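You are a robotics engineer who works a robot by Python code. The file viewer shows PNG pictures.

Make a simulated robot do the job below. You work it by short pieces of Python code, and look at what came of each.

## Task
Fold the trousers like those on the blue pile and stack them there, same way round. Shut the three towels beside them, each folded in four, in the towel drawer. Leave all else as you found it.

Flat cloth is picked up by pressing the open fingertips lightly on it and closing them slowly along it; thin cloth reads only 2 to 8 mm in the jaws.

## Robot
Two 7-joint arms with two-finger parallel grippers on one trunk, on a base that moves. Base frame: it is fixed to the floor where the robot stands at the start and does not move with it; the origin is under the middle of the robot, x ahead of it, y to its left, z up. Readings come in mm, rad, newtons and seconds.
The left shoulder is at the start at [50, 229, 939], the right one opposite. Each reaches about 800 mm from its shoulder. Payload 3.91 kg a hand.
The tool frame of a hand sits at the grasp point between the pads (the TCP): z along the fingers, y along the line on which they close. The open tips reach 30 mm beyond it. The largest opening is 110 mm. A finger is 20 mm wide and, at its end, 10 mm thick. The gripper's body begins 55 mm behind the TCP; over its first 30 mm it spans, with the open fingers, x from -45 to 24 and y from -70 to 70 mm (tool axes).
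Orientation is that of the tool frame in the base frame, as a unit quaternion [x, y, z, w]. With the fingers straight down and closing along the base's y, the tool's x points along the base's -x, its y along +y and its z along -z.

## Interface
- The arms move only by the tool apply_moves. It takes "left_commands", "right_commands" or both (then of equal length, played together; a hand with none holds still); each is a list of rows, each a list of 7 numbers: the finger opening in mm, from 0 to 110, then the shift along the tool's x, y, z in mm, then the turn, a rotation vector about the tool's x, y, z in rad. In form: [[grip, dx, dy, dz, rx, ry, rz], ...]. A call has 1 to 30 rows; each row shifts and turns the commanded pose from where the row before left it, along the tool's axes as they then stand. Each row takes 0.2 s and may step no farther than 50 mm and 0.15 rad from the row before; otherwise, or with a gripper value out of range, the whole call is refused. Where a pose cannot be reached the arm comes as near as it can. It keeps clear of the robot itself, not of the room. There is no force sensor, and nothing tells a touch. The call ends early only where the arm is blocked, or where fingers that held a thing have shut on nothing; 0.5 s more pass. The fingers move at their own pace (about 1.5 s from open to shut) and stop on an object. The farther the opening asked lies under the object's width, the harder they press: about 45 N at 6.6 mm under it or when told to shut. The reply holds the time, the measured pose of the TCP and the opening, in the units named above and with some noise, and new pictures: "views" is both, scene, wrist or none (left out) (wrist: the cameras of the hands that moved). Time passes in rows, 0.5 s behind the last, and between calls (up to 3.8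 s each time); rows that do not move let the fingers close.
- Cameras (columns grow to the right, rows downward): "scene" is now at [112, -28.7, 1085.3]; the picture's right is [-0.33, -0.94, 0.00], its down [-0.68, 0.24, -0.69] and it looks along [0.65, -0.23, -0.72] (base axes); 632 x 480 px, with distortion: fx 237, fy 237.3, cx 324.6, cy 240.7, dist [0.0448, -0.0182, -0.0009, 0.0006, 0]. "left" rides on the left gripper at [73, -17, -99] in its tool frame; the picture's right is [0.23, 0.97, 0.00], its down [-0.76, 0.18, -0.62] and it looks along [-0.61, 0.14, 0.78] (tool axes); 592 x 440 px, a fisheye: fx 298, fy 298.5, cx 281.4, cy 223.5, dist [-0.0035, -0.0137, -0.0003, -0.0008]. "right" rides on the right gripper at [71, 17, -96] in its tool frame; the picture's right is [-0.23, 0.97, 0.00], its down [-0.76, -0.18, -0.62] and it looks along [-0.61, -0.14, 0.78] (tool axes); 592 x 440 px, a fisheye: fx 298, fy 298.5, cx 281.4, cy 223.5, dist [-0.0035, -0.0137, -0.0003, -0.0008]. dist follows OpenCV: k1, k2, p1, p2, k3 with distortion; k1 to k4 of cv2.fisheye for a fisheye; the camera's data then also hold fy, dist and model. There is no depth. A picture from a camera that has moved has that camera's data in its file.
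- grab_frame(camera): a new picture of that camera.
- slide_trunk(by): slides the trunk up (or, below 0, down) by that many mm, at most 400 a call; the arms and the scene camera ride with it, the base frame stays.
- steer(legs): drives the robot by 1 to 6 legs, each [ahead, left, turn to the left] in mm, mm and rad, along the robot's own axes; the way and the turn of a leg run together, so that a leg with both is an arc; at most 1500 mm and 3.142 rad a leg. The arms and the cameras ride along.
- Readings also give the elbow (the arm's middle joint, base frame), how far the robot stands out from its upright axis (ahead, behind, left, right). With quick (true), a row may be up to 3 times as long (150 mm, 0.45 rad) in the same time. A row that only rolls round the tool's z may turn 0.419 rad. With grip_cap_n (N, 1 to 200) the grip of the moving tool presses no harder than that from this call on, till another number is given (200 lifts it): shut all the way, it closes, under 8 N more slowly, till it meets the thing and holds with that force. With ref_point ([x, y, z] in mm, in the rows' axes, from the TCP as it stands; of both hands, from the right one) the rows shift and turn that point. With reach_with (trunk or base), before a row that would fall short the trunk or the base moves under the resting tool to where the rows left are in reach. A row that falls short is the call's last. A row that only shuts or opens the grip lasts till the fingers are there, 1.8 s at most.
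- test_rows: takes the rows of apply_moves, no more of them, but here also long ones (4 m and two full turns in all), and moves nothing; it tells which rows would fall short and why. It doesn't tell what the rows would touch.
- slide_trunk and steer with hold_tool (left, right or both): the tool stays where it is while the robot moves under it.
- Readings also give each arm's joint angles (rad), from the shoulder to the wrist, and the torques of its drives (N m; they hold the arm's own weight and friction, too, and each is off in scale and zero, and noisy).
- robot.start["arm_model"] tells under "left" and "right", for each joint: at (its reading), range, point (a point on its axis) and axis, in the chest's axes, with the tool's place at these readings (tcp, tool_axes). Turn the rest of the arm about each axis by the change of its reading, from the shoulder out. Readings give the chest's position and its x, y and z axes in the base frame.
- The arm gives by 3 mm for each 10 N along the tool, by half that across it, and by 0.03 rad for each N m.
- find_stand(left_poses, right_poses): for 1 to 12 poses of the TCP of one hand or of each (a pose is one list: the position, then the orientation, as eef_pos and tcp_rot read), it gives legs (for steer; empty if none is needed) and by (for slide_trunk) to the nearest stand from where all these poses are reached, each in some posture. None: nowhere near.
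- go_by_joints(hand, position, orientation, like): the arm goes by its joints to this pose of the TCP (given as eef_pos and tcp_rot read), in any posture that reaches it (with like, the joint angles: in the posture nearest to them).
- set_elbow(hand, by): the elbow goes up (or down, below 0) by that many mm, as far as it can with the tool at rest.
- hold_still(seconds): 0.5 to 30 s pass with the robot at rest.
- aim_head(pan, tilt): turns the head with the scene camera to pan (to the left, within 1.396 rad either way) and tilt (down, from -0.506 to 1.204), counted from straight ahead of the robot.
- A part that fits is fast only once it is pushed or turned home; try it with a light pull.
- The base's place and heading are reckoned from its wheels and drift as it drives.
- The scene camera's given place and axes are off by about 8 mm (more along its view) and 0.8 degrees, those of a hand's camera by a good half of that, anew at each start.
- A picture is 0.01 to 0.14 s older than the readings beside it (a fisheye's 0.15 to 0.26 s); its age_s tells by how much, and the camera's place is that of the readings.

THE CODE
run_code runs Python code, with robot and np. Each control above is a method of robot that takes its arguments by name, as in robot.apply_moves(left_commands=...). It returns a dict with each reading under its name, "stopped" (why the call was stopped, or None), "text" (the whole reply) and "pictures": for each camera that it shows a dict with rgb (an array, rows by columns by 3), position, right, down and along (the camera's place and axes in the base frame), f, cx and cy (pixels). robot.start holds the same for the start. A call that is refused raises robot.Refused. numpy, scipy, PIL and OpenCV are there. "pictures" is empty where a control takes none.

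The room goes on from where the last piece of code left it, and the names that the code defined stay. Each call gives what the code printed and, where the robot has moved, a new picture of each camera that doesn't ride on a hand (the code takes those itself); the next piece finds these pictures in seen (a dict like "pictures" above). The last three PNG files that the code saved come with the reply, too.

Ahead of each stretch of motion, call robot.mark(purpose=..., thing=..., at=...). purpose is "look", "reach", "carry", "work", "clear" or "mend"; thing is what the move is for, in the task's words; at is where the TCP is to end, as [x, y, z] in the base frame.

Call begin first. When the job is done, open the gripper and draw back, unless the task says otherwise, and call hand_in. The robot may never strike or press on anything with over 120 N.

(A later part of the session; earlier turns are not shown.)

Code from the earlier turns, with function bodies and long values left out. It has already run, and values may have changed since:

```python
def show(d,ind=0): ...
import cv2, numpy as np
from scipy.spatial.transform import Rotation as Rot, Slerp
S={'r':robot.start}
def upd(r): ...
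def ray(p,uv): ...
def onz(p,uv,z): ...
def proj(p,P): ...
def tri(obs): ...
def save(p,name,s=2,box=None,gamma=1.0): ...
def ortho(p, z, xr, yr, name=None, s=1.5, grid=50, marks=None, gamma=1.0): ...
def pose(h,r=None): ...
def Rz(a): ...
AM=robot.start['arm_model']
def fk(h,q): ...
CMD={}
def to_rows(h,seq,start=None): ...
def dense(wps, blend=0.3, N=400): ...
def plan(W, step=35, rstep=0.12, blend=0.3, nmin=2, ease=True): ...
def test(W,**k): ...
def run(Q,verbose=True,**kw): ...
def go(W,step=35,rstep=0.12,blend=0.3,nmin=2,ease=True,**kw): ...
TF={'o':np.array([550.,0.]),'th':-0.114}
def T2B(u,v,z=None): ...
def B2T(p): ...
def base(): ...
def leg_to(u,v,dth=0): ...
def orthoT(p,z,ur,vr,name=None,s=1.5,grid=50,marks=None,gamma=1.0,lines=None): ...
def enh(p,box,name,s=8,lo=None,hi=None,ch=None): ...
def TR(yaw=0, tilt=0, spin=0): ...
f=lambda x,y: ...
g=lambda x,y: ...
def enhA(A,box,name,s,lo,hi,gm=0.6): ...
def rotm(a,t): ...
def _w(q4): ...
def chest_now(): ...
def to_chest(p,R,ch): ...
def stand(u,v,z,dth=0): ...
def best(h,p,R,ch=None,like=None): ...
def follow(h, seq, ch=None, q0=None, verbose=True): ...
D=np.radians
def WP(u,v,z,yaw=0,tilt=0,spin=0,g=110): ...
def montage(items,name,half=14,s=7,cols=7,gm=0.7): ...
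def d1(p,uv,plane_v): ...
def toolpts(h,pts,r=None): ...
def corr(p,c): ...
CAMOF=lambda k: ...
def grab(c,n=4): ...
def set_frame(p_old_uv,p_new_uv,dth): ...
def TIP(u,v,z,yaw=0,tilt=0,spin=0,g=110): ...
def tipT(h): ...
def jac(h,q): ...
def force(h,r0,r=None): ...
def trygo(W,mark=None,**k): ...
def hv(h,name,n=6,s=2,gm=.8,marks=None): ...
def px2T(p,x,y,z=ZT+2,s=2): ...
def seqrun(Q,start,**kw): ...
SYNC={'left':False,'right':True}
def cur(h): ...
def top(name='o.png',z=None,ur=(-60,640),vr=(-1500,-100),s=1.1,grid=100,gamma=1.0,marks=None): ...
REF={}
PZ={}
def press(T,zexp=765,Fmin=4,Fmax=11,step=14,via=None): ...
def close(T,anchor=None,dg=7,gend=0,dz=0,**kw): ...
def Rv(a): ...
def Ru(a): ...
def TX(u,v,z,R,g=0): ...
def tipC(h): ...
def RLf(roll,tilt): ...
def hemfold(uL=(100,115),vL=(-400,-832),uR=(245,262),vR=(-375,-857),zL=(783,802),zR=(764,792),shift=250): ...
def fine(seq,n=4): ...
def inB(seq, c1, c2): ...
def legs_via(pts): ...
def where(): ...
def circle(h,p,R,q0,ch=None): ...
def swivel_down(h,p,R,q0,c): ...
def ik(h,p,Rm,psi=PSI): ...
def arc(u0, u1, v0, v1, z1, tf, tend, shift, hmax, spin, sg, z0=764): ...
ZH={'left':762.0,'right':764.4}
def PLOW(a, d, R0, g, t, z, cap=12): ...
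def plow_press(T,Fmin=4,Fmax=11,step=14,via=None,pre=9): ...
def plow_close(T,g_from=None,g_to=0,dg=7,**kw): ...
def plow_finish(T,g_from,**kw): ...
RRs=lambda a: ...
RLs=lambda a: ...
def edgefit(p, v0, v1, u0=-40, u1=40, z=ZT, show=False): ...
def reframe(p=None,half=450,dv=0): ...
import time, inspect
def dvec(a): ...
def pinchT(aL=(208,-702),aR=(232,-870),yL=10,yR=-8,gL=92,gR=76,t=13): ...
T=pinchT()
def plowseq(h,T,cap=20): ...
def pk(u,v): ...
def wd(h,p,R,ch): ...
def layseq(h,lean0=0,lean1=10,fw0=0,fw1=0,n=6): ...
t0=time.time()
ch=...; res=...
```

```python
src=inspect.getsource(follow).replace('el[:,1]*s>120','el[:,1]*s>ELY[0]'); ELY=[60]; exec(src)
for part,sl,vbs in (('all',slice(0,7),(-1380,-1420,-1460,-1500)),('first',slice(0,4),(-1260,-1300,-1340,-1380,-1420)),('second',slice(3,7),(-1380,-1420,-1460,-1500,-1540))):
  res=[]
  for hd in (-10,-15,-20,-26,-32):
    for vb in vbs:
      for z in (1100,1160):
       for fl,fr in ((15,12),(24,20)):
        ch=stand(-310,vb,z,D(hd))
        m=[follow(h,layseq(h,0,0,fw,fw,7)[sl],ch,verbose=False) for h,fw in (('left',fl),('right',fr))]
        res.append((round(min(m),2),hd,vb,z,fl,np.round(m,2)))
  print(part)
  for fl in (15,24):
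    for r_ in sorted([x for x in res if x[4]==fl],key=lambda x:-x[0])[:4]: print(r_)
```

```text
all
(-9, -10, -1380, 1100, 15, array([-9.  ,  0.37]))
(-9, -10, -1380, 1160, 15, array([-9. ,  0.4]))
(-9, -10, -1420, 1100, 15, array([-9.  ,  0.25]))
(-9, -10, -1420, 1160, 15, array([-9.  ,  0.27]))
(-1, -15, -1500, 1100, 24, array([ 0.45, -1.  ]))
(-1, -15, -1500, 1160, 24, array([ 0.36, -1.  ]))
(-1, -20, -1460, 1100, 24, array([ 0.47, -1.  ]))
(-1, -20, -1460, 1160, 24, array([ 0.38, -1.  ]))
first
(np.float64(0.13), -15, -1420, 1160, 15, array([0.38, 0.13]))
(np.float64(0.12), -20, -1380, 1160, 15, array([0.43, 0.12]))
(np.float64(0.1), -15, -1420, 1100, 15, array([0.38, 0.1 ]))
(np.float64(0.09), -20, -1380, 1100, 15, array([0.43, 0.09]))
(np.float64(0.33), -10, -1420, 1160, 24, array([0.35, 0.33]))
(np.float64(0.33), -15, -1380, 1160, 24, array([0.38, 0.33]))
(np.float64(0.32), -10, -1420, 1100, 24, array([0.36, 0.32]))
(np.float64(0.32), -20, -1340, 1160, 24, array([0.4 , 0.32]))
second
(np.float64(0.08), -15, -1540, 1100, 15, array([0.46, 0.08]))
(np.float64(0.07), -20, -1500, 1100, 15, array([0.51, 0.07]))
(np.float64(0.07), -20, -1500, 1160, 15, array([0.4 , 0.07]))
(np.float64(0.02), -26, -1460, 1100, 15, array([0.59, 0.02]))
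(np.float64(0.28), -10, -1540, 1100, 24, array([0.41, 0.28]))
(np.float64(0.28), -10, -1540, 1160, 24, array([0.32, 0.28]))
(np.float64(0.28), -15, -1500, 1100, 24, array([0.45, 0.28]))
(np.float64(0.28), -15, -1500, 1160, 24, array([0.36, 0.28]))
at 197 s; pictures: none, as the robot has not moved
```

```python
T=pinchT(aL=(208,-698),aR=(232,-886))
res=[]
for hd in (-8,-12,-16,-20,-24):
    for vb in (-1440,-1470,-1500,-1530,-1560):
      for z in (1100,1160):
       for fl,fr in ((18,15),(22,20),(27,25)):
        ch=stand(-310,vb,z,D(hd))
        m=[follow(h,layseq(h,25,4,fw,fw,7),ch,verbose=False) for h,fw in (('left',fl),('right',fr))]
        res.append((round(min(m),2),hd,vb,z,fl,np.round(m,2)))
for fl in (18,22,27):
    for r_ in sorted([x for x in res if x[4]==fl],key=lambda x:-x[0])[:5]: print(r_)
# pick with a sideways lean
def pinchT(aL=(208,-698),aR=(232,-886),yL=8,yR=-4,gL=92,gR=76,t=13,lL=8,lR=10):
    return {'left':dict(a=aL,d=dvec(yL),R=Rz(D(yL))*Ru(lL)*TR(0,0,D(-90)),g=gL,t=t),'right':dict(a=aR,d=dvec(yR),R=Rz(D(yR))*Ru(lR)*TR(0,0,D(-90)),g=gR,t=t)}
T=pinchT()
for st in [(-322.8,-802.7,1092,0.3),(-322.8,-802.7,1040,0.3),(-310,-815,1092,1),(-310,-815,1050,1)]:
    ch=stand(st[0],st[1],st[2],D(st[3])); print(st)
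    for h in T:
        s=plowseq(h,T); follow(h,s,ch); print('   ',[best(h,*s[k][:2],ch)[:6] for k in (0,5,7)])
```

```text
(np.float64(0.09), -12, -1560, 1100, 18, array([0.36, 0.09]))
(np.float64(0.09), -16, -1530, 1100, 18, array([0.42, 0.09]))
(np.float64(0.09), -20, -1500, 1100, 18, array([0.4 , 0.09]))
(np.float64(0.09), -24, -1470, 1160, 18, array([0.36, 0.09]))
(np.float64(0.07), -24, -1470, 1100, 18, array([0.38, 0.07]))
(np.float64(0.24), -12, -1530, 1100, 22, array([0.29, 0.24]))
(np.float64(0.23), -16, -1500, 1100, 22, array([0.34, 0.23]))
(np.float64(0.23), -20, -1470, 1100, 22, array([0.37, 0.23]))
(np.float64(0.22), -8, -1560, 1100, 22, array([0.22, 0.24]))
(np.float64(0.21), -24, -1440, 1100, 22, array([0.39, 0.21]))
(np.float64(0.28), -12, -1530, 1160, 27, array([0.32, 0.28]))
(np.float64(0.28), -16, -1500, 1160, 27, array([0.35, 0.28]))
(np.float64(0.27), -8, -1560, 1160, 27, array([0.27, 0.27]))
(np.float64(0.27), -12, -1530, 1100, 27, array([0.41, 0.27]))
(np.float64(0.27), -16, -1500, 1100, 27, array([0.44, 0.27]))
(-322.8, -802.7, 1092, 0.3)
left margin 0.39 first [ 1.5   0.09 -1.9   0.71 -1.37  1.5   2.3 ] last [ 1.52  0.03 -2.1   0.61 -1.05  1.6   2.19]
    ['d 586 ', 'd 598 ', 'd 594 ']
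right row 5 out of reach
    ['d 596 ', 'out of', 'd 606 ']
(-322.8, -802.7, 1040, 0.3)
left margin 0.36 first [ 1.65  0.1  -2.04  0.79 -1.19  1.51  2.31] last [ 1.65  0.06 -2.14  0.71 -0.97  1.64  2.22]
    ['d 579 ', 'd 590 ', 'd 586 ']
right margin 0.39 first [ 1.54  0.14 -1.76  0.67 -1.19  1.47 -0.98] last [ 1.62  0.04 -2.17  0.55 -0.7   1.55 -1.09]
    ['d 589 ', 'd 606 ', 'd 598 ']
(-310, -815, 1092, 1)
left margin 0.43 first [ 1.54  0.15 -1.96  0.84 -1.32  1.45  2.34] last [ 1.56  0.09 -2.11  0.75 -1.05  1.56  2.24]
    ['d 574 ', 'd 586 ', 'd 582 ']
right margin 0.45 first [ 1.4   0.17 -1.62  0.74 -1.38  1.43 -0.93] last [ 1.48  0.1  -1.92  0.62 -0.98  1.49 -1.01]
    ['d 583 ', 'd 601 ', 'd 593 ']
(-310, -815, 1050, 1)
left margin 0.41 first [ 1.64  0.16 -2.01  0.89 -1.24  1.49  2.35] last [ 1.67  0.11 -2.16  0.82 -0.97  1.59  2.25]
    ['d 568 ', 'd 579 ', 'd 575 ']
right margin 0.48 first [ 1.55  0.18 -1.82  0.8  -1.16  1.4  -0.91] last [ 1.6   0.12 -2.02  0.7  -0.86  1.5  -0.98]
    ['d 577 ', 'd 594 ', 'd 586 ']
at 197 s; pictures: none, as the robot has not moved
```

```python
T=pinchT(aL=(208,-698),aR=(229,-886),yL=8,yR=-6,gL=94,gR=80,t=13,lL=8,lR=10)
CAP=[20]
_PLOW=PLOW
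def PLOW(a,d,R0,g,t,z,cap=None): return _PLOW(a,d,R0,g,t,z,CAP[0] if cap is None else cap)
mk=lambda h,z:PLOW(T[h]['a'],T[h]['d'],T[h]['R'],T[h]['g'],T[h]['t'],z)
W={h:[mk(h,872)] for h in T}
robot.mark(purpose='reach',thing='folded trousers',at=[float(x) for x in mk('left',776)[0]])
r=trygo(W,rstep=0.14)
if r:
    PL=hv('left','l.png',marks=[(208,-698,785),(302,-685,762)]); PR=hv('right','r.png',marks=[(229,-886,785),(309,-894,762)])
```

```text
14 rows: every row is in reach
left pos [ 740.5 -722.2  896.8] err [0.7 0.5 0.4] rot err 0.004 gap 94.4 q [1.429, 0.147, -1.255, 0.822, -1.88, 1.881, 2.335]
right pos [ 724.1 -923.7  896.5] err [-0.2 -0.2  0. ] rot err 0.007 gap 78.8 q [1.522, 0.185, -1.489, 0.754, -1.419, 1.604, -0.871]
at 200 s; pictures: scene, l.png, r.png
```

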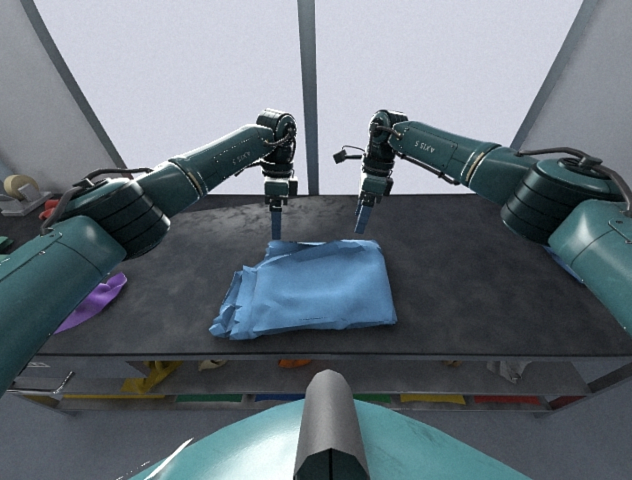

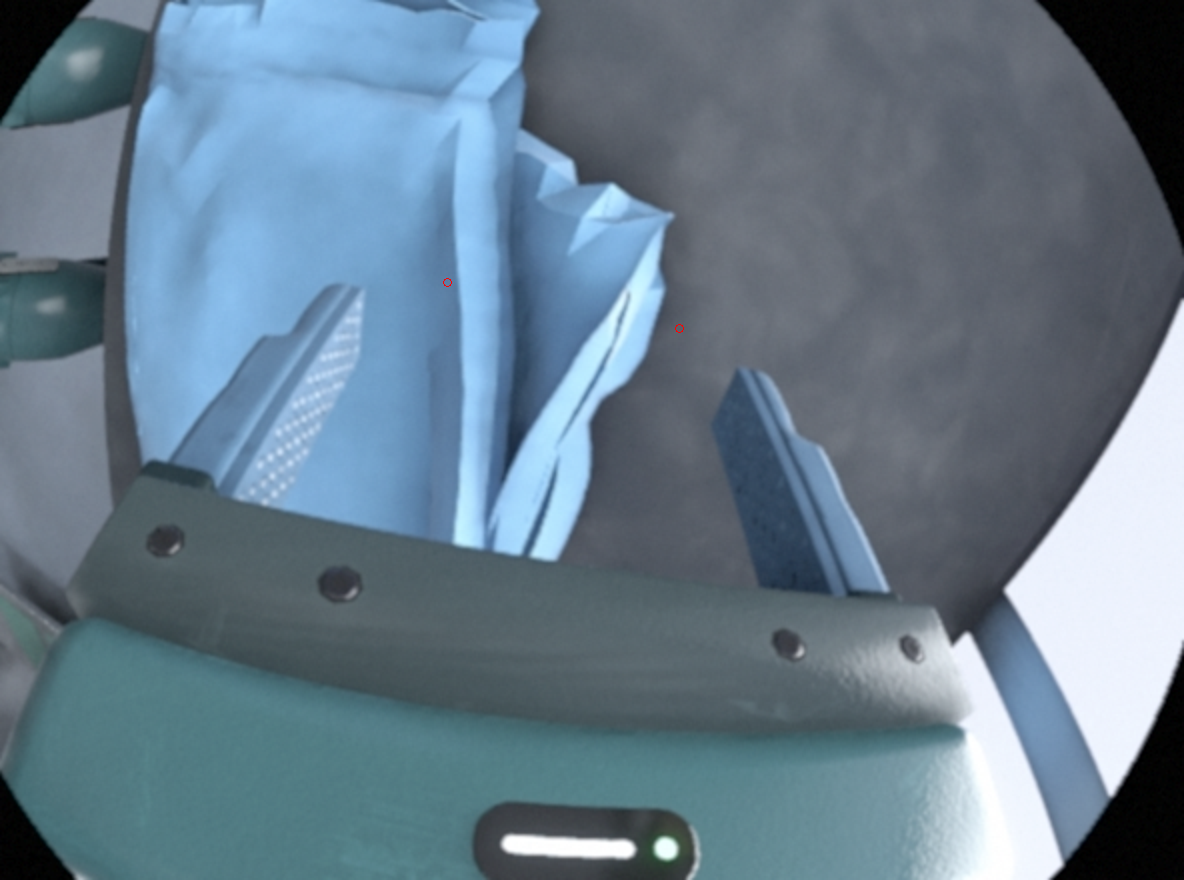

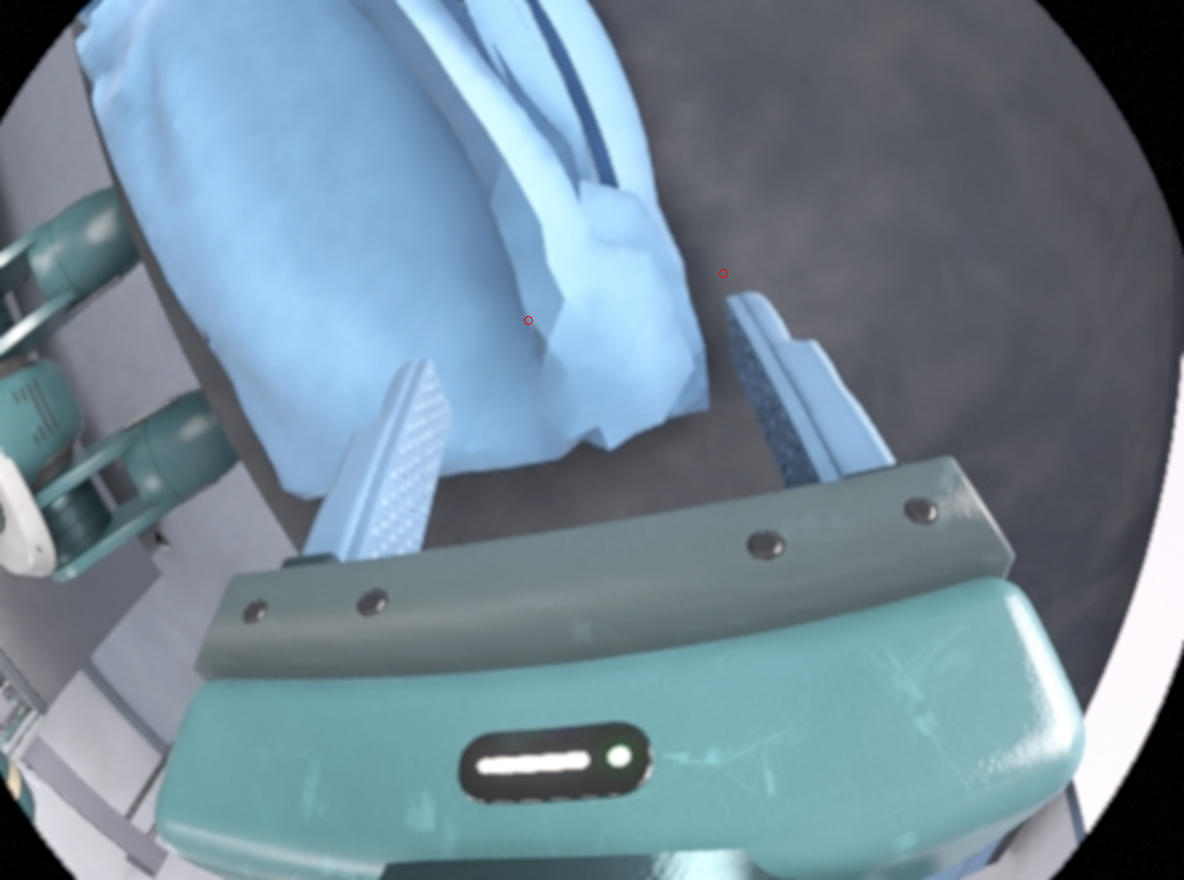

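```python
T['left']['a']=(205,-698); T['left']['g']=96; T['right']['a']=(227,-886); T['right']['g']=80
r=upd(robot.slide_trunk(by=-52))
for h in T: CMD[h]=pose(h)
print(where())
plow_press(T,pre=10)
for h in T:
    p,R=pose(h); g=S['r'][h+'_finger_gap']
    print(h,'tips',B2T(p+R.apply([[-10,g/2,30],[-10,-g/2,30]])).round(1))
PL=hv('left','l.png'); PR=hv('right','r.png')
```

```text
[-3.2270e+02 -8.0270e+02  3.0000e-01  1.0412e+03]
4 rows: every row is in reach
left dz -3 lag [-0.3  0.3  4.2] [0.  1.4 8.7]
right dz -3 lag [-0.  -0.3  4.7] [-0.3 -1.2  9.2]
left tips [[ 298.  -684.6  763.6]
 [ 205.8 -697.7  775.9]]
right tips [[ 305.2 -894.4  766.6]
 [ 227.7 -886.5  778.8]]
at 203 s; pictures: scene, l.png, r.png
```

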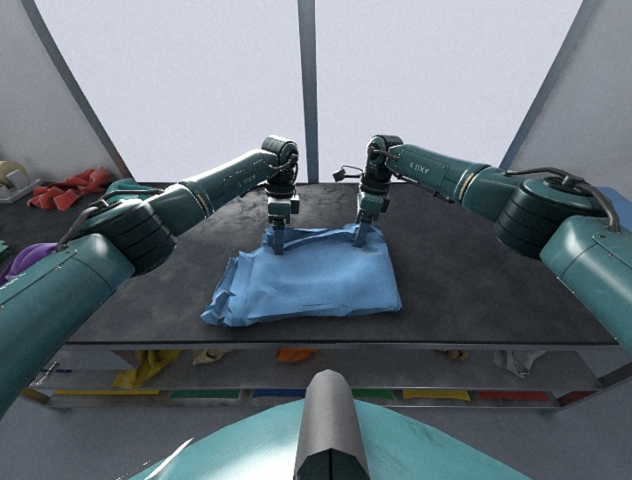

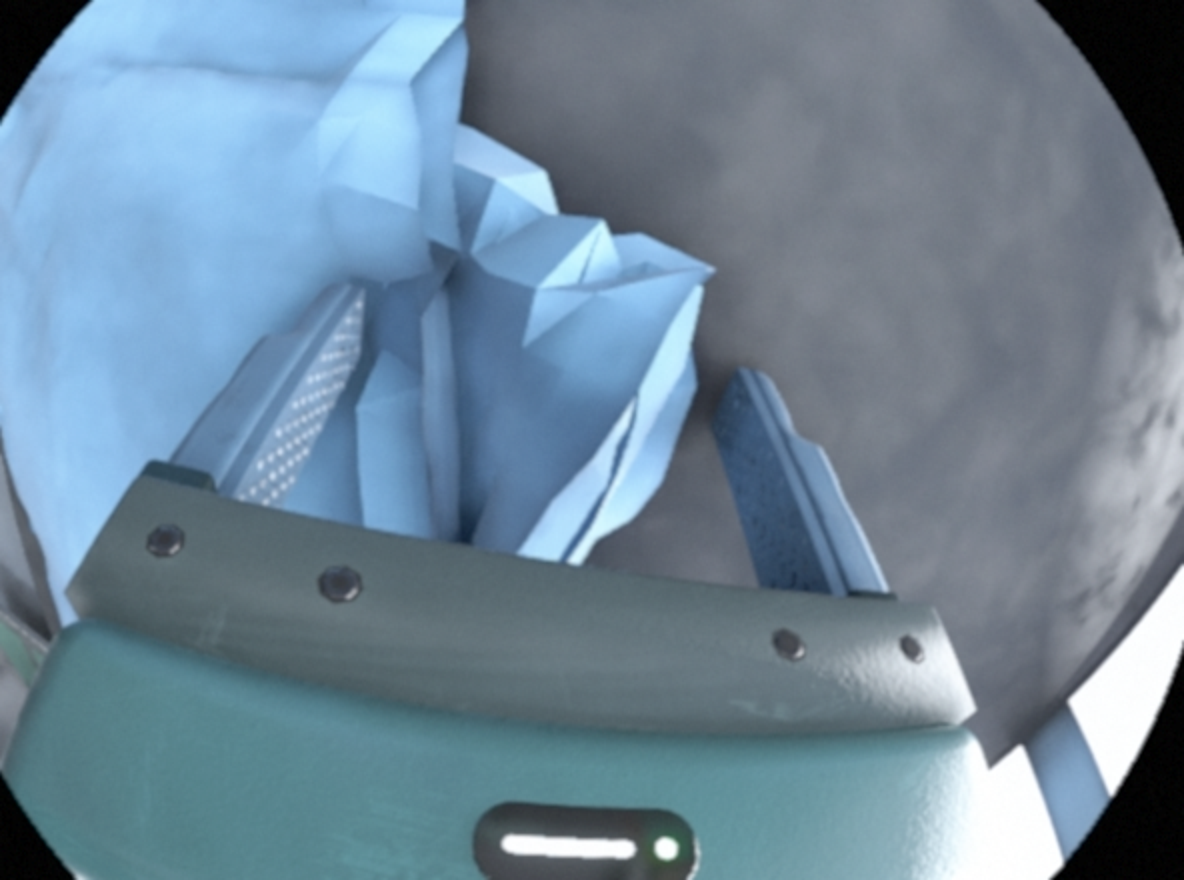

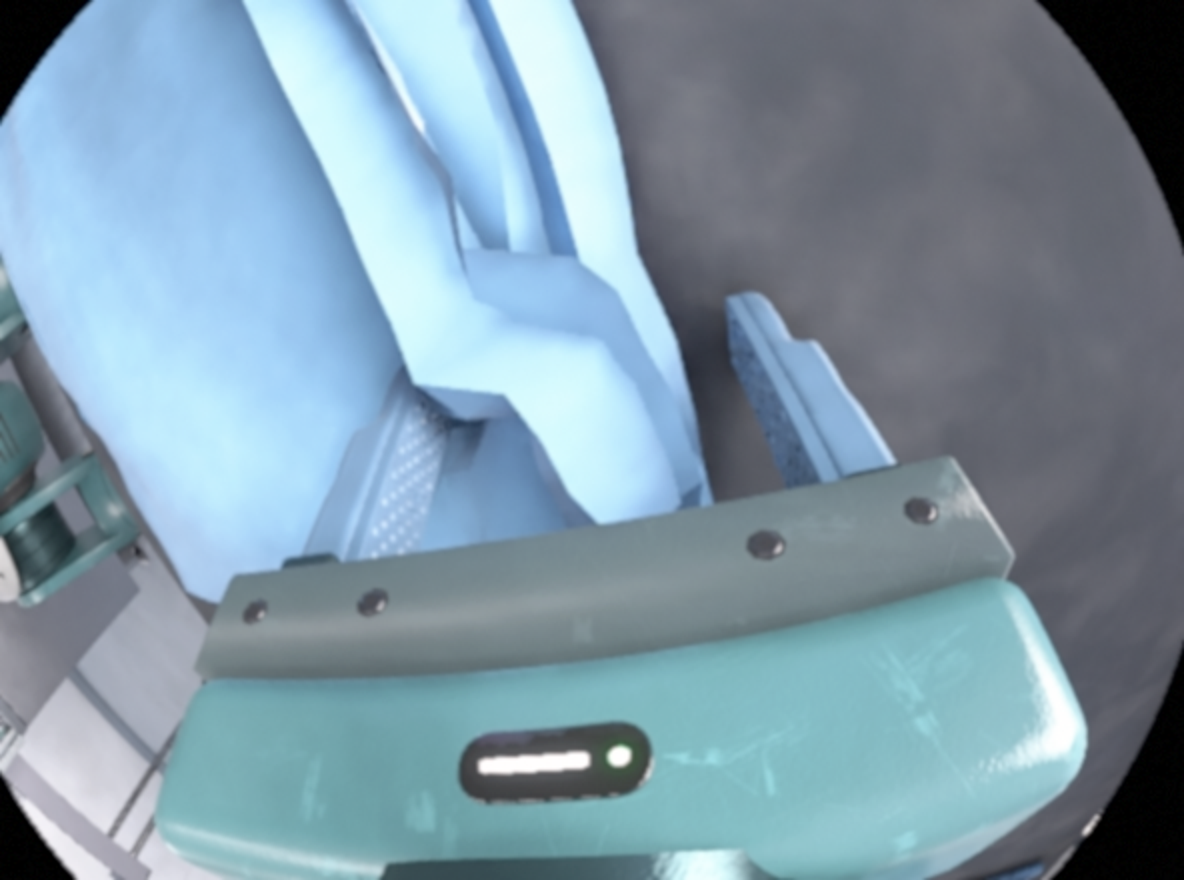

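```python
for h in T: T[h]['t']=15; PZ[h]=-4.5
r=plow_close(T,g_to=42,dg=7,grip_cap_n=30)
for h in T:
    p,R=pose(h); g=S['r'][h+'_finger_gap']
    print(h,'tips',B2T(p+R.apply([[-10,g/2,30],[-10,-g/2,30]])).round(1),S['r'][h+'_joint angles'])
PL=hv('left','l.png'); PR=hv('right','r.png')
```

```text
left tip [ 227.9 -685.2  772.6] [12.5  0.4 11.3] gap 41.7
right tip [ 253.8 -879.   776.1] [13.9 -0.7 13.3] gap 42.1
left tips [[ 248.5 -692.2  764.9]
 [ 209.3 -697.8  777.8]] [1.356, 0.075, -1.239, 0.656, -1.857, 1.92, 2.246]
right tips [[ 272.2 -890.8  768. ]
 [ 232.3 -886.7  780.8]] [1.449, 0.084, -1.491, 0.529, -1.377, 1.669, -0.988]
at 206 s; pictures: scene, l.png, r.png
```

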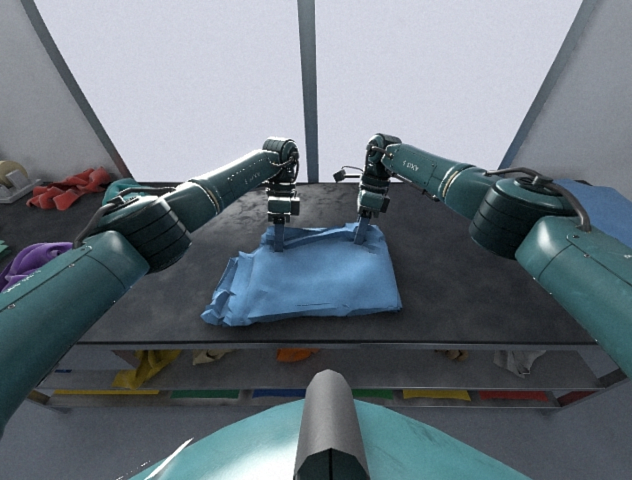

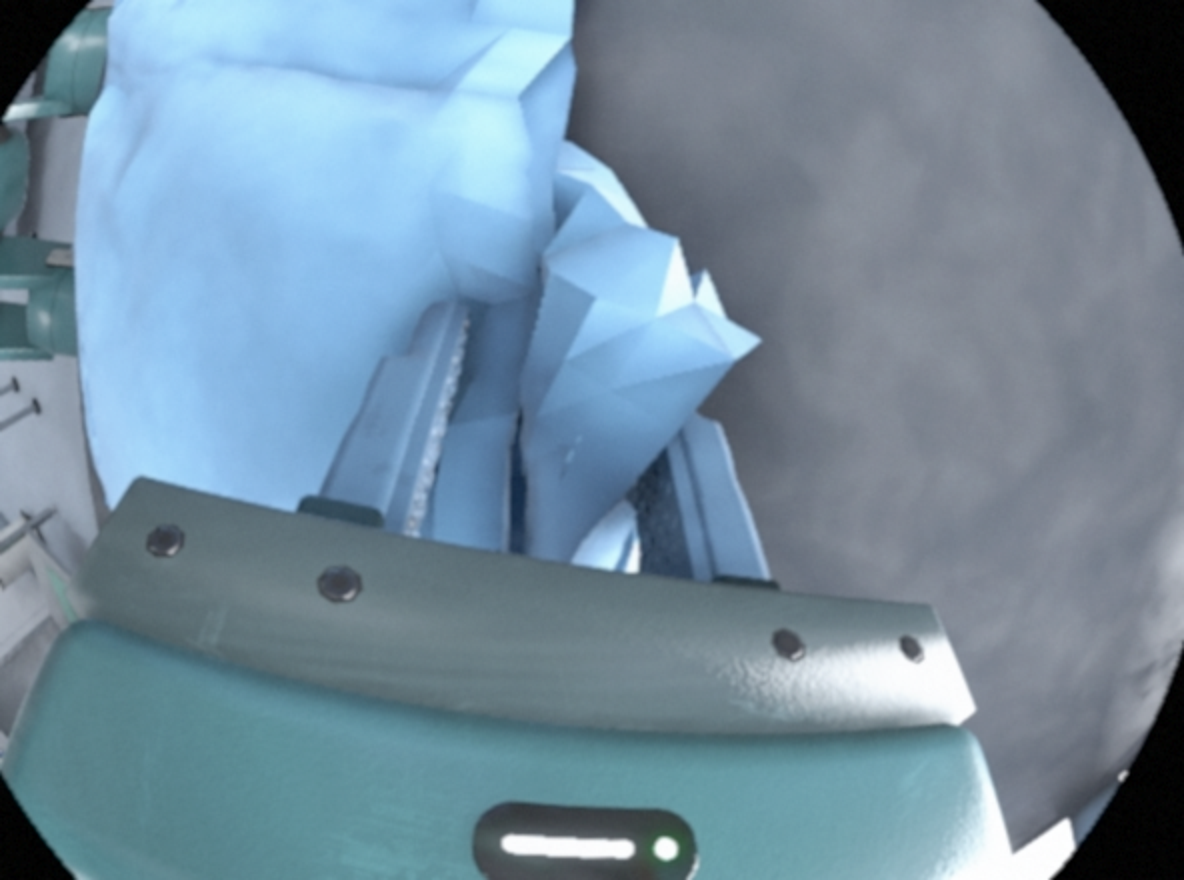

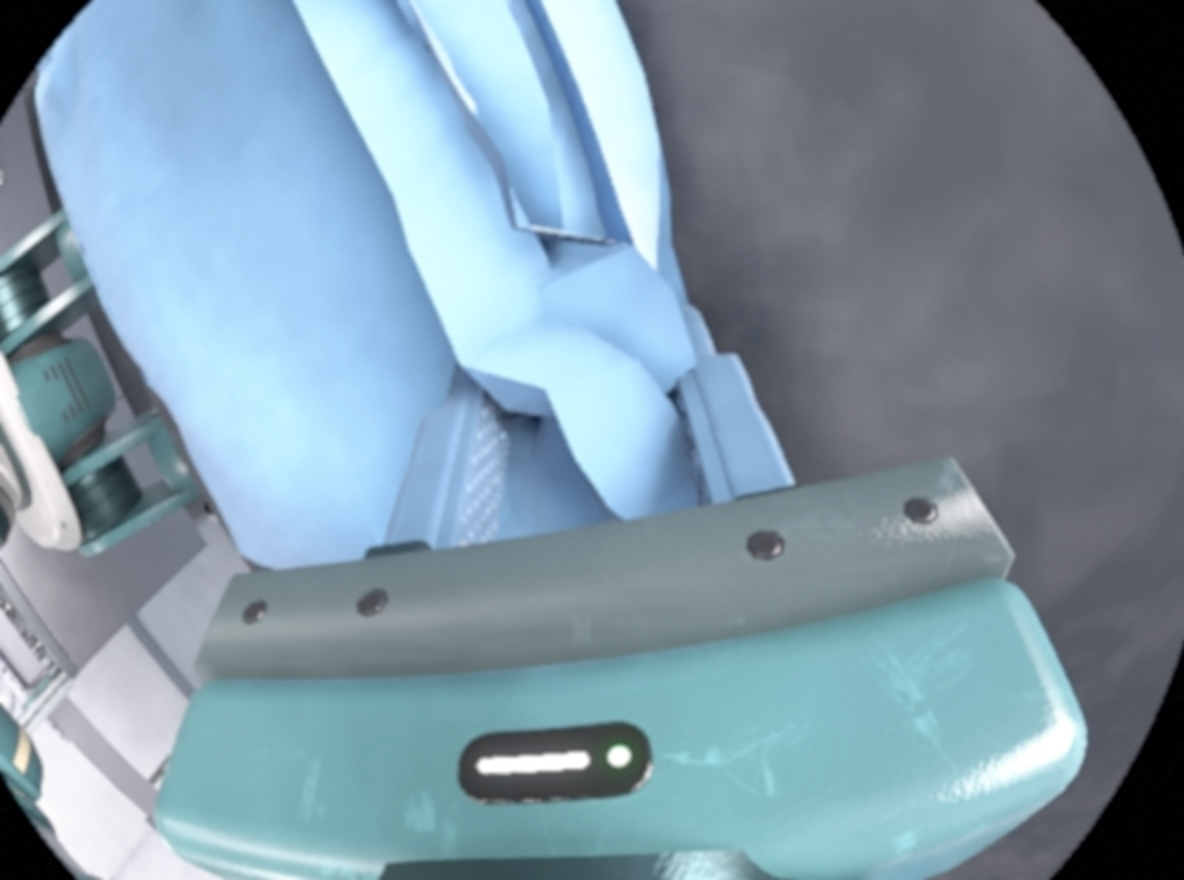

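```python
Q={}
for h in T:
    t=T[h]; mk2=lambda g:PLOW(t['a'],t['d'],t['R'],g,15,ZH[h]+15+PZ[h])
    Q[h]=[mk2(g) for g in (35,28,22,17)]; Q[h]+=[(*Q[h][-1][:2],10),(*Q[h][-1][:2],0),(*Q[h][-1][:2],0)]
r=seqrun(Q,{h:cur(h) for h in T},grip_cap_n=40)
if r['stopped']:
    for h in T: CMD[h]=pose(h)
for h in T:
    p,R=pose(h); g=S['r'][h+'_finger_gap']
    print(h,g,'tips',B2T(p+R.apply([[-10,g/2,30],[-10,-g/2,30]])).round(1),force(h,REF[h]))
PL=hv('left','l.png'); PR=hv('right','r.png')
```

```text
left 14.4 tips [[ 220.7 -696.7  772. ]
 [ 207.3 -698.6  776.9]] [ 4.7 -1.8 10.4]
right 13.7 tips [[ 241.8 -886.3  776.2]
 [ 229.  -885.1  780.8]] [ 3.1  2.2 12.2]
at 208 s; pictures: scene, l.png, r.png
```

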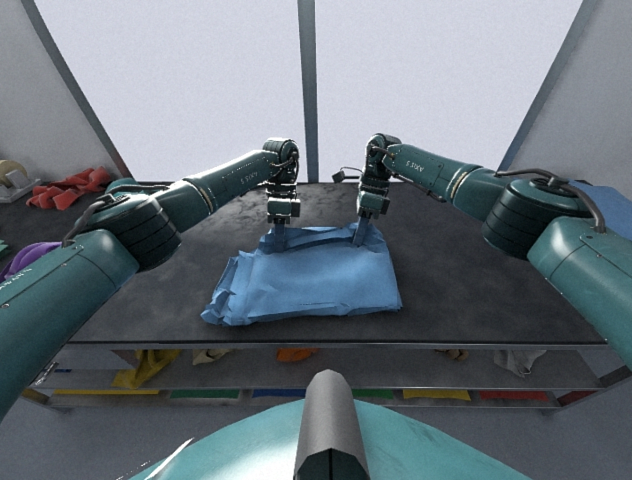

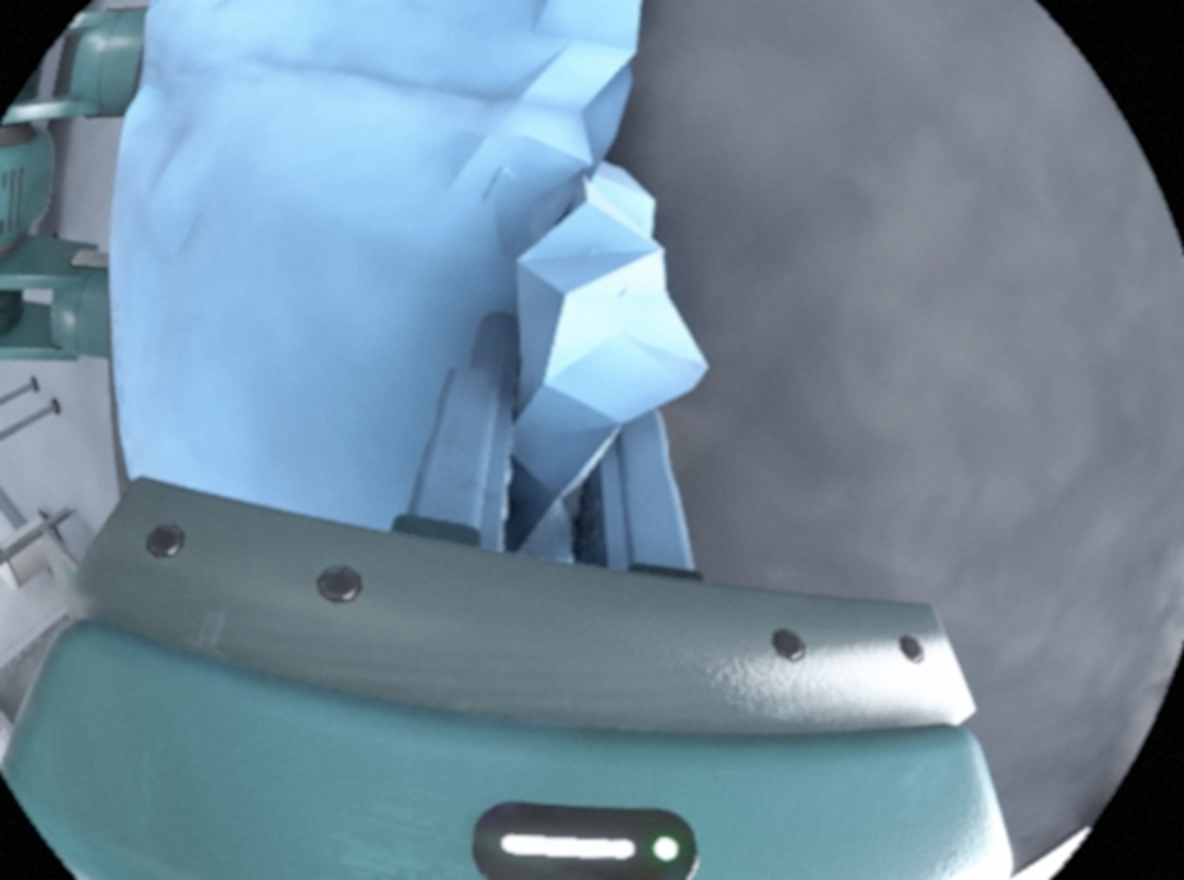

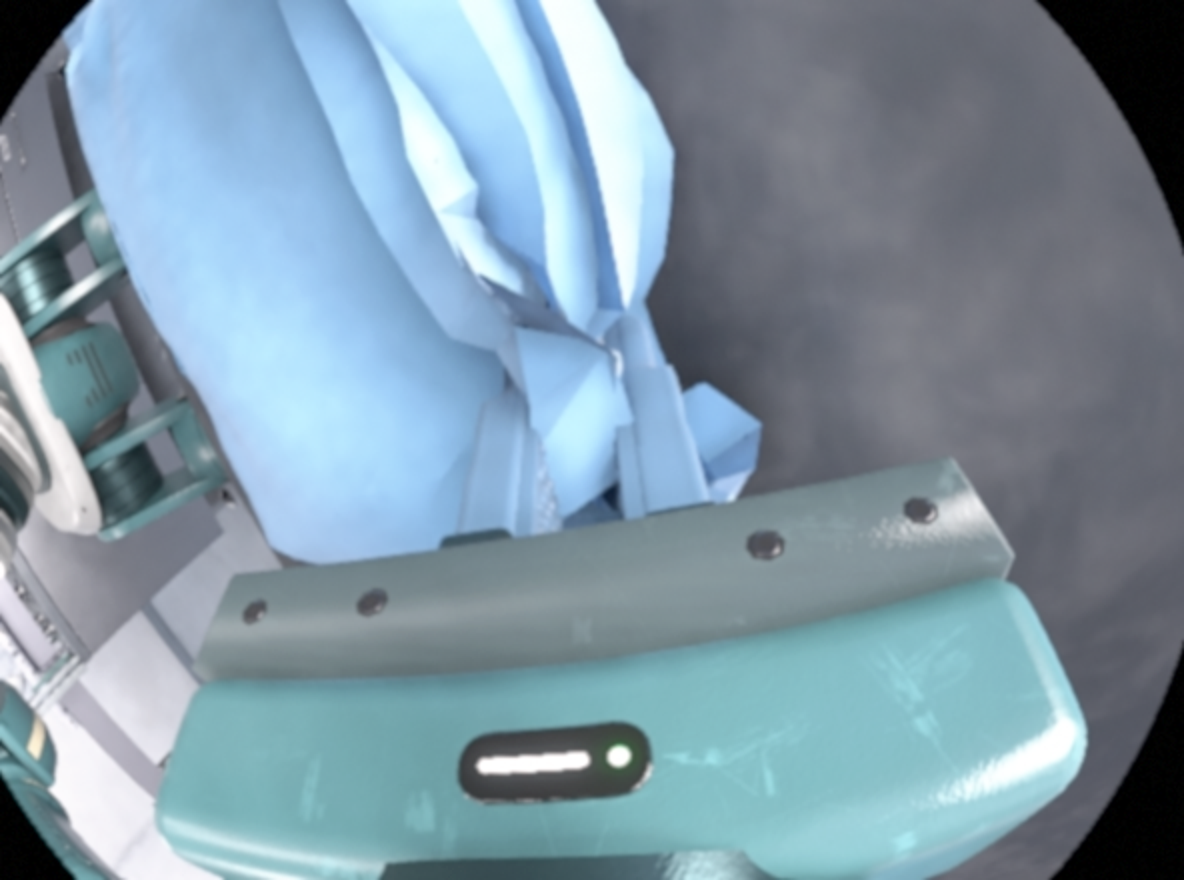

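```python
G0={h:(tipC(h),pose(h)[1]) for h in T}; print({h:G0[h][0] for h in T})
for h in T: SYNC[h]=False
def RH(h,lean,side): return Ru(side)*Rv(-lean)*TR(0,0,D(-90))
W={'left':[TX(208,-696,800,Rz(D(6))*RH('left',16,8),0),TX(185,-696,880,RH('left',2,8),0)],
   'right':[TX(229,-886,806,Rz(D(-4))*RH('right',16,10),0),TX(197,-887,892,RH('right',2,10),0)]}
robot.mark(purpose='carry',thing='folded trousers',at=[float(x) for x in T2B(400,-1576,850)])
r=trygo(W,step=22)
PL=hv('left','l.png'); PR=hv('right','r.png'); P=grab('scene',4); save(P,'s.png',4,box=(180,130,460,370))
```

```text
{'left': array([ 213.2, -687.8,  775.8]), 'right': array([ 236.9, -876. ,  780.2])}
7 rows: every row is in reach
left pos [ 667.5 -726.1  908. ] err [ 0.6  0.1 -1.7] rot err 0.008 gap 12.5 q [1.705, 0.367, -1.592, 1.393, -1.487, 1.756, 2.592]
right pos [ 648.7 -917.7  919.7] err [ 0.1  0.  -1.8] rot err 0.008 gap 12.5 q [1.616, 0.469, -1.424, 1.401, -1.422, 1.62, -0.625]
at 210 s; pictures: scene, l.png, r.png, s.png
```

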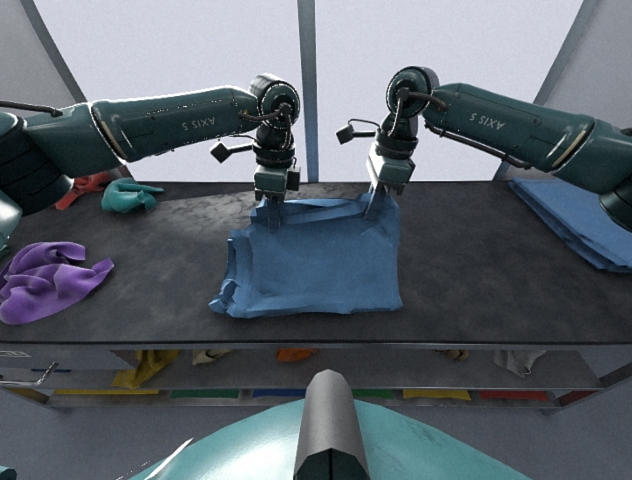

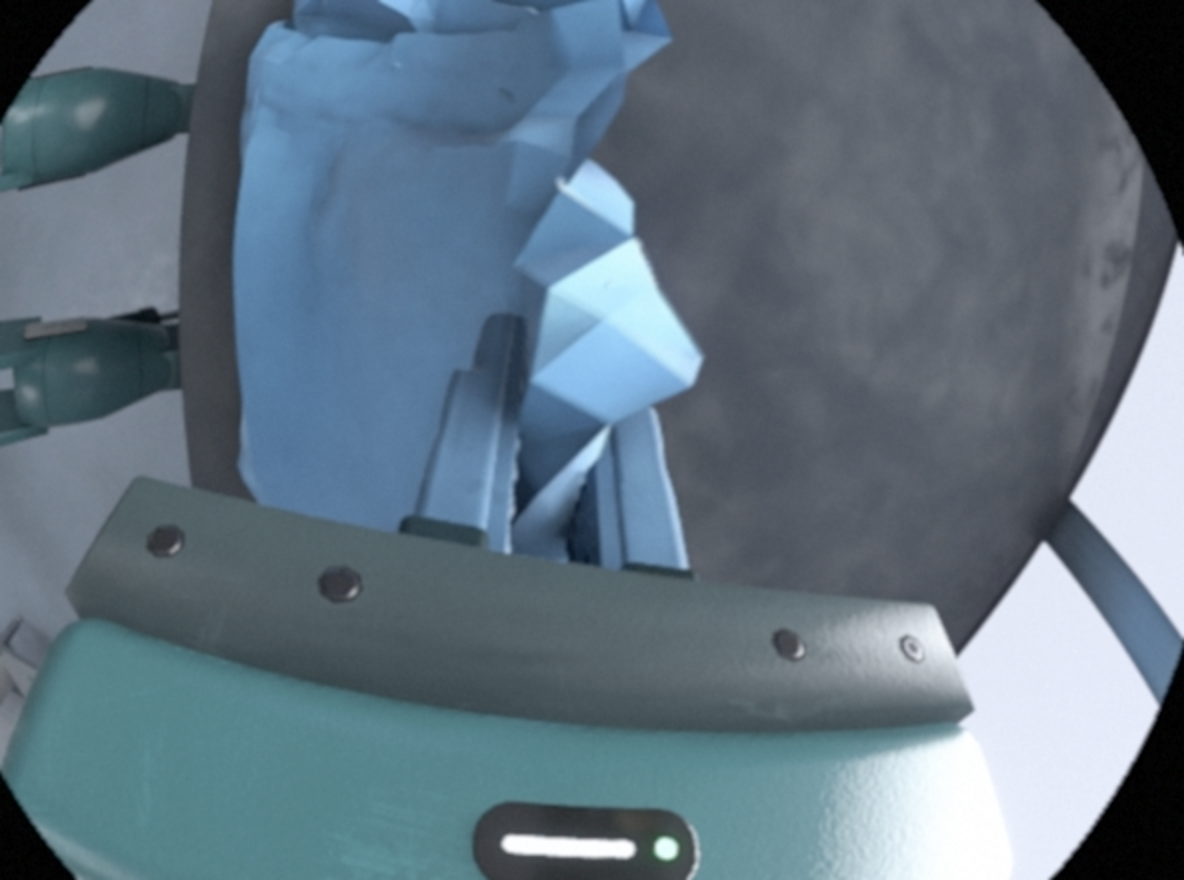

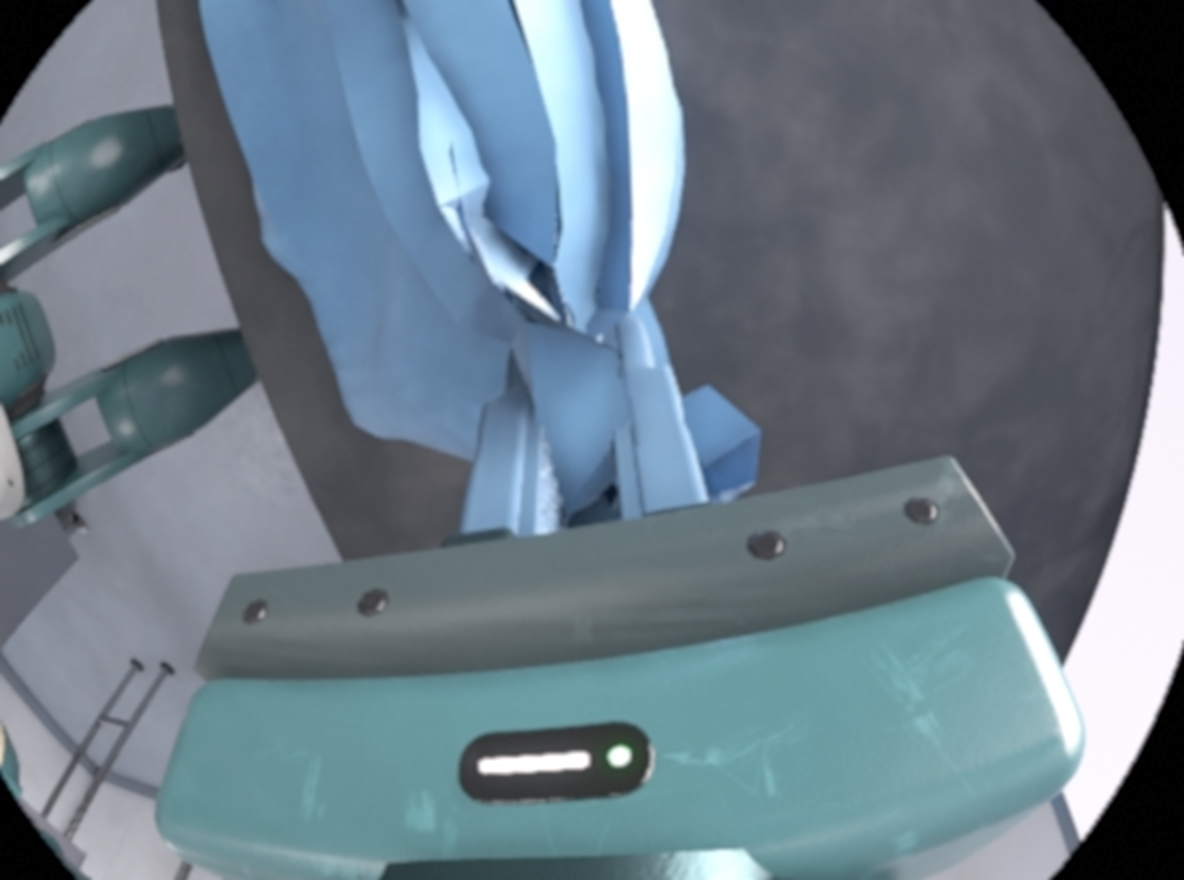

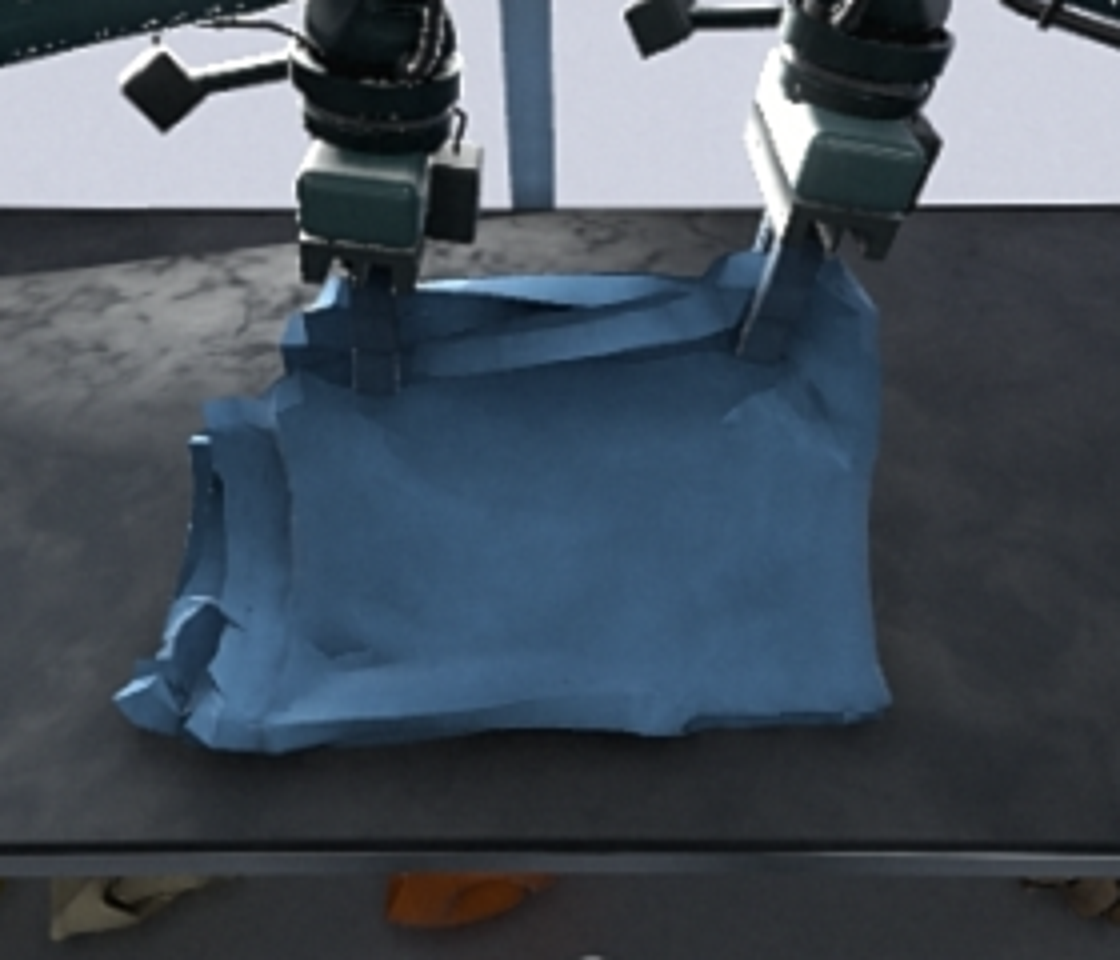

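```python
r=upd(robot.slide_trunk(by=75))
for h in T: CMD[h]=pose(h)
print(where(),{h:tipC(h) for h in T})
FS=(-311,-1495,-16.5)
c1=(np.r_[base()[:2],0],base()[2]); c2=(T2B(FS[0],FS[1],0),TF['th']+D(FS[2]))
FW={'left':23,'right':21}
def RL_(h,lean): return Rv(FW[h])*Ru(lean)*TR(0,0,D(-180))
E={'left':TX(410,-1372,1018,RL_('left',22),0),'right':TX(220,-1376,1031,RL_('right',22),0)}
E1={h:inB([E[h]],c1,c2)[0] for h in E}
tp=lambda w:B2T(w[0]+w[1].apply([0,0,30.]))
print({h:tp(E1[h]).round() for h in E})
# swing about the midpoint, keeping the spacing
a0={h:tipC(h) for h in T}; a1={h:tp(E1[h]) for h in T}
m0=(a0['left']+a0['right'])/2; m1=(a1['left']+a1['right'])/2
d0=a0['left']-a0['right']; d1=a1['left']-a1['right']
an0=np.arctan2(d0[1],d0[0]); an1=np.arctan2(d1[1],d1[0]); L0=np.hypot(*d0[:2]); L1_=np.hypot(*d1[:2]); print(np.degrees([an0,an1]),L0,L1_)
W={h:[] for h in T}
for s,sz in ((0.04,0.5),(0.2,0.9),(0.4,1),(0.6,1),(0.8,1),(1,1)):
    m=m0+(m1-m0)*s; m[2]=m0[2]+(m1[2]-m0[2])*sz; an=an0+(an1-an0)*s; L=L0+(L1_-L0)*s
    for h,sg in (('left',1),('right',-1)):
        Rr=Slerp([0,1],Rot.concatenate([pose(h)[1],E1[h][1]]))(s)
        W[h].append(TX(m[0]+sg*L/2*np.cos(an),m[1]+sg*L/2*np.sin(an),m[2]-sg*6.5,Rr,0))
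for h in T: follow(h,fine([(*pose(h),0)]+W[h],3),q0=S['r'][h+'_joint angles'])
r=trygo(W,step=25,rstep=0.09)
P=grab('scene',4); save(P,'s.png',2); PL=hv('left','l.png'); PR=hv('right','r.png')
```

```text
[-3.2270e+02 -8.0270e+02  3.0000e-01  1.1132e+03] {'left': array([ 185.4, -696.3,  952.6]), 'right': array([ 197.2, -887.6,  963.4])}
{'left': array([ 332., -477., 1018.]), 'right': array([ 151., -536., 1031.])}
[93.52971607 17.9673502 ] 191.66358548248027 190.04210059878835
left margin 0.38 first [ 2.02  0.29 -2.07  1.39 -1.12  1.45  2.51] last [ 1.98  0.39 -2.13  0.96 -1.59  1.48  0.85]
right margin 0.10 first [ 1.92  0.45 -1.9   1.4  -1.08  1.35 -0.72] last [ 1.84 -0.3  -1.55  0.99 -1.41  1.14  0.96]
17 rows: every row is in reach
left pos [ 836.2 -540.8 1045.4] err [-0.7  0.5  1.8] rot err 0.008 gap 12.1 q [1.888, 0.438, -1.906, 0.967, -1.778, 1.581, 0.848]
right pos [ 649.4 -570.5 1057. ] err [-0.7  0.2  0. ] rot err 0.010 gap 12.5 q [1.773, -0.307, -1.456, 0.997, -1.548, 1.206, 0.972]
at 217 s; pictures: scene, s.png, l.png, r.png
```

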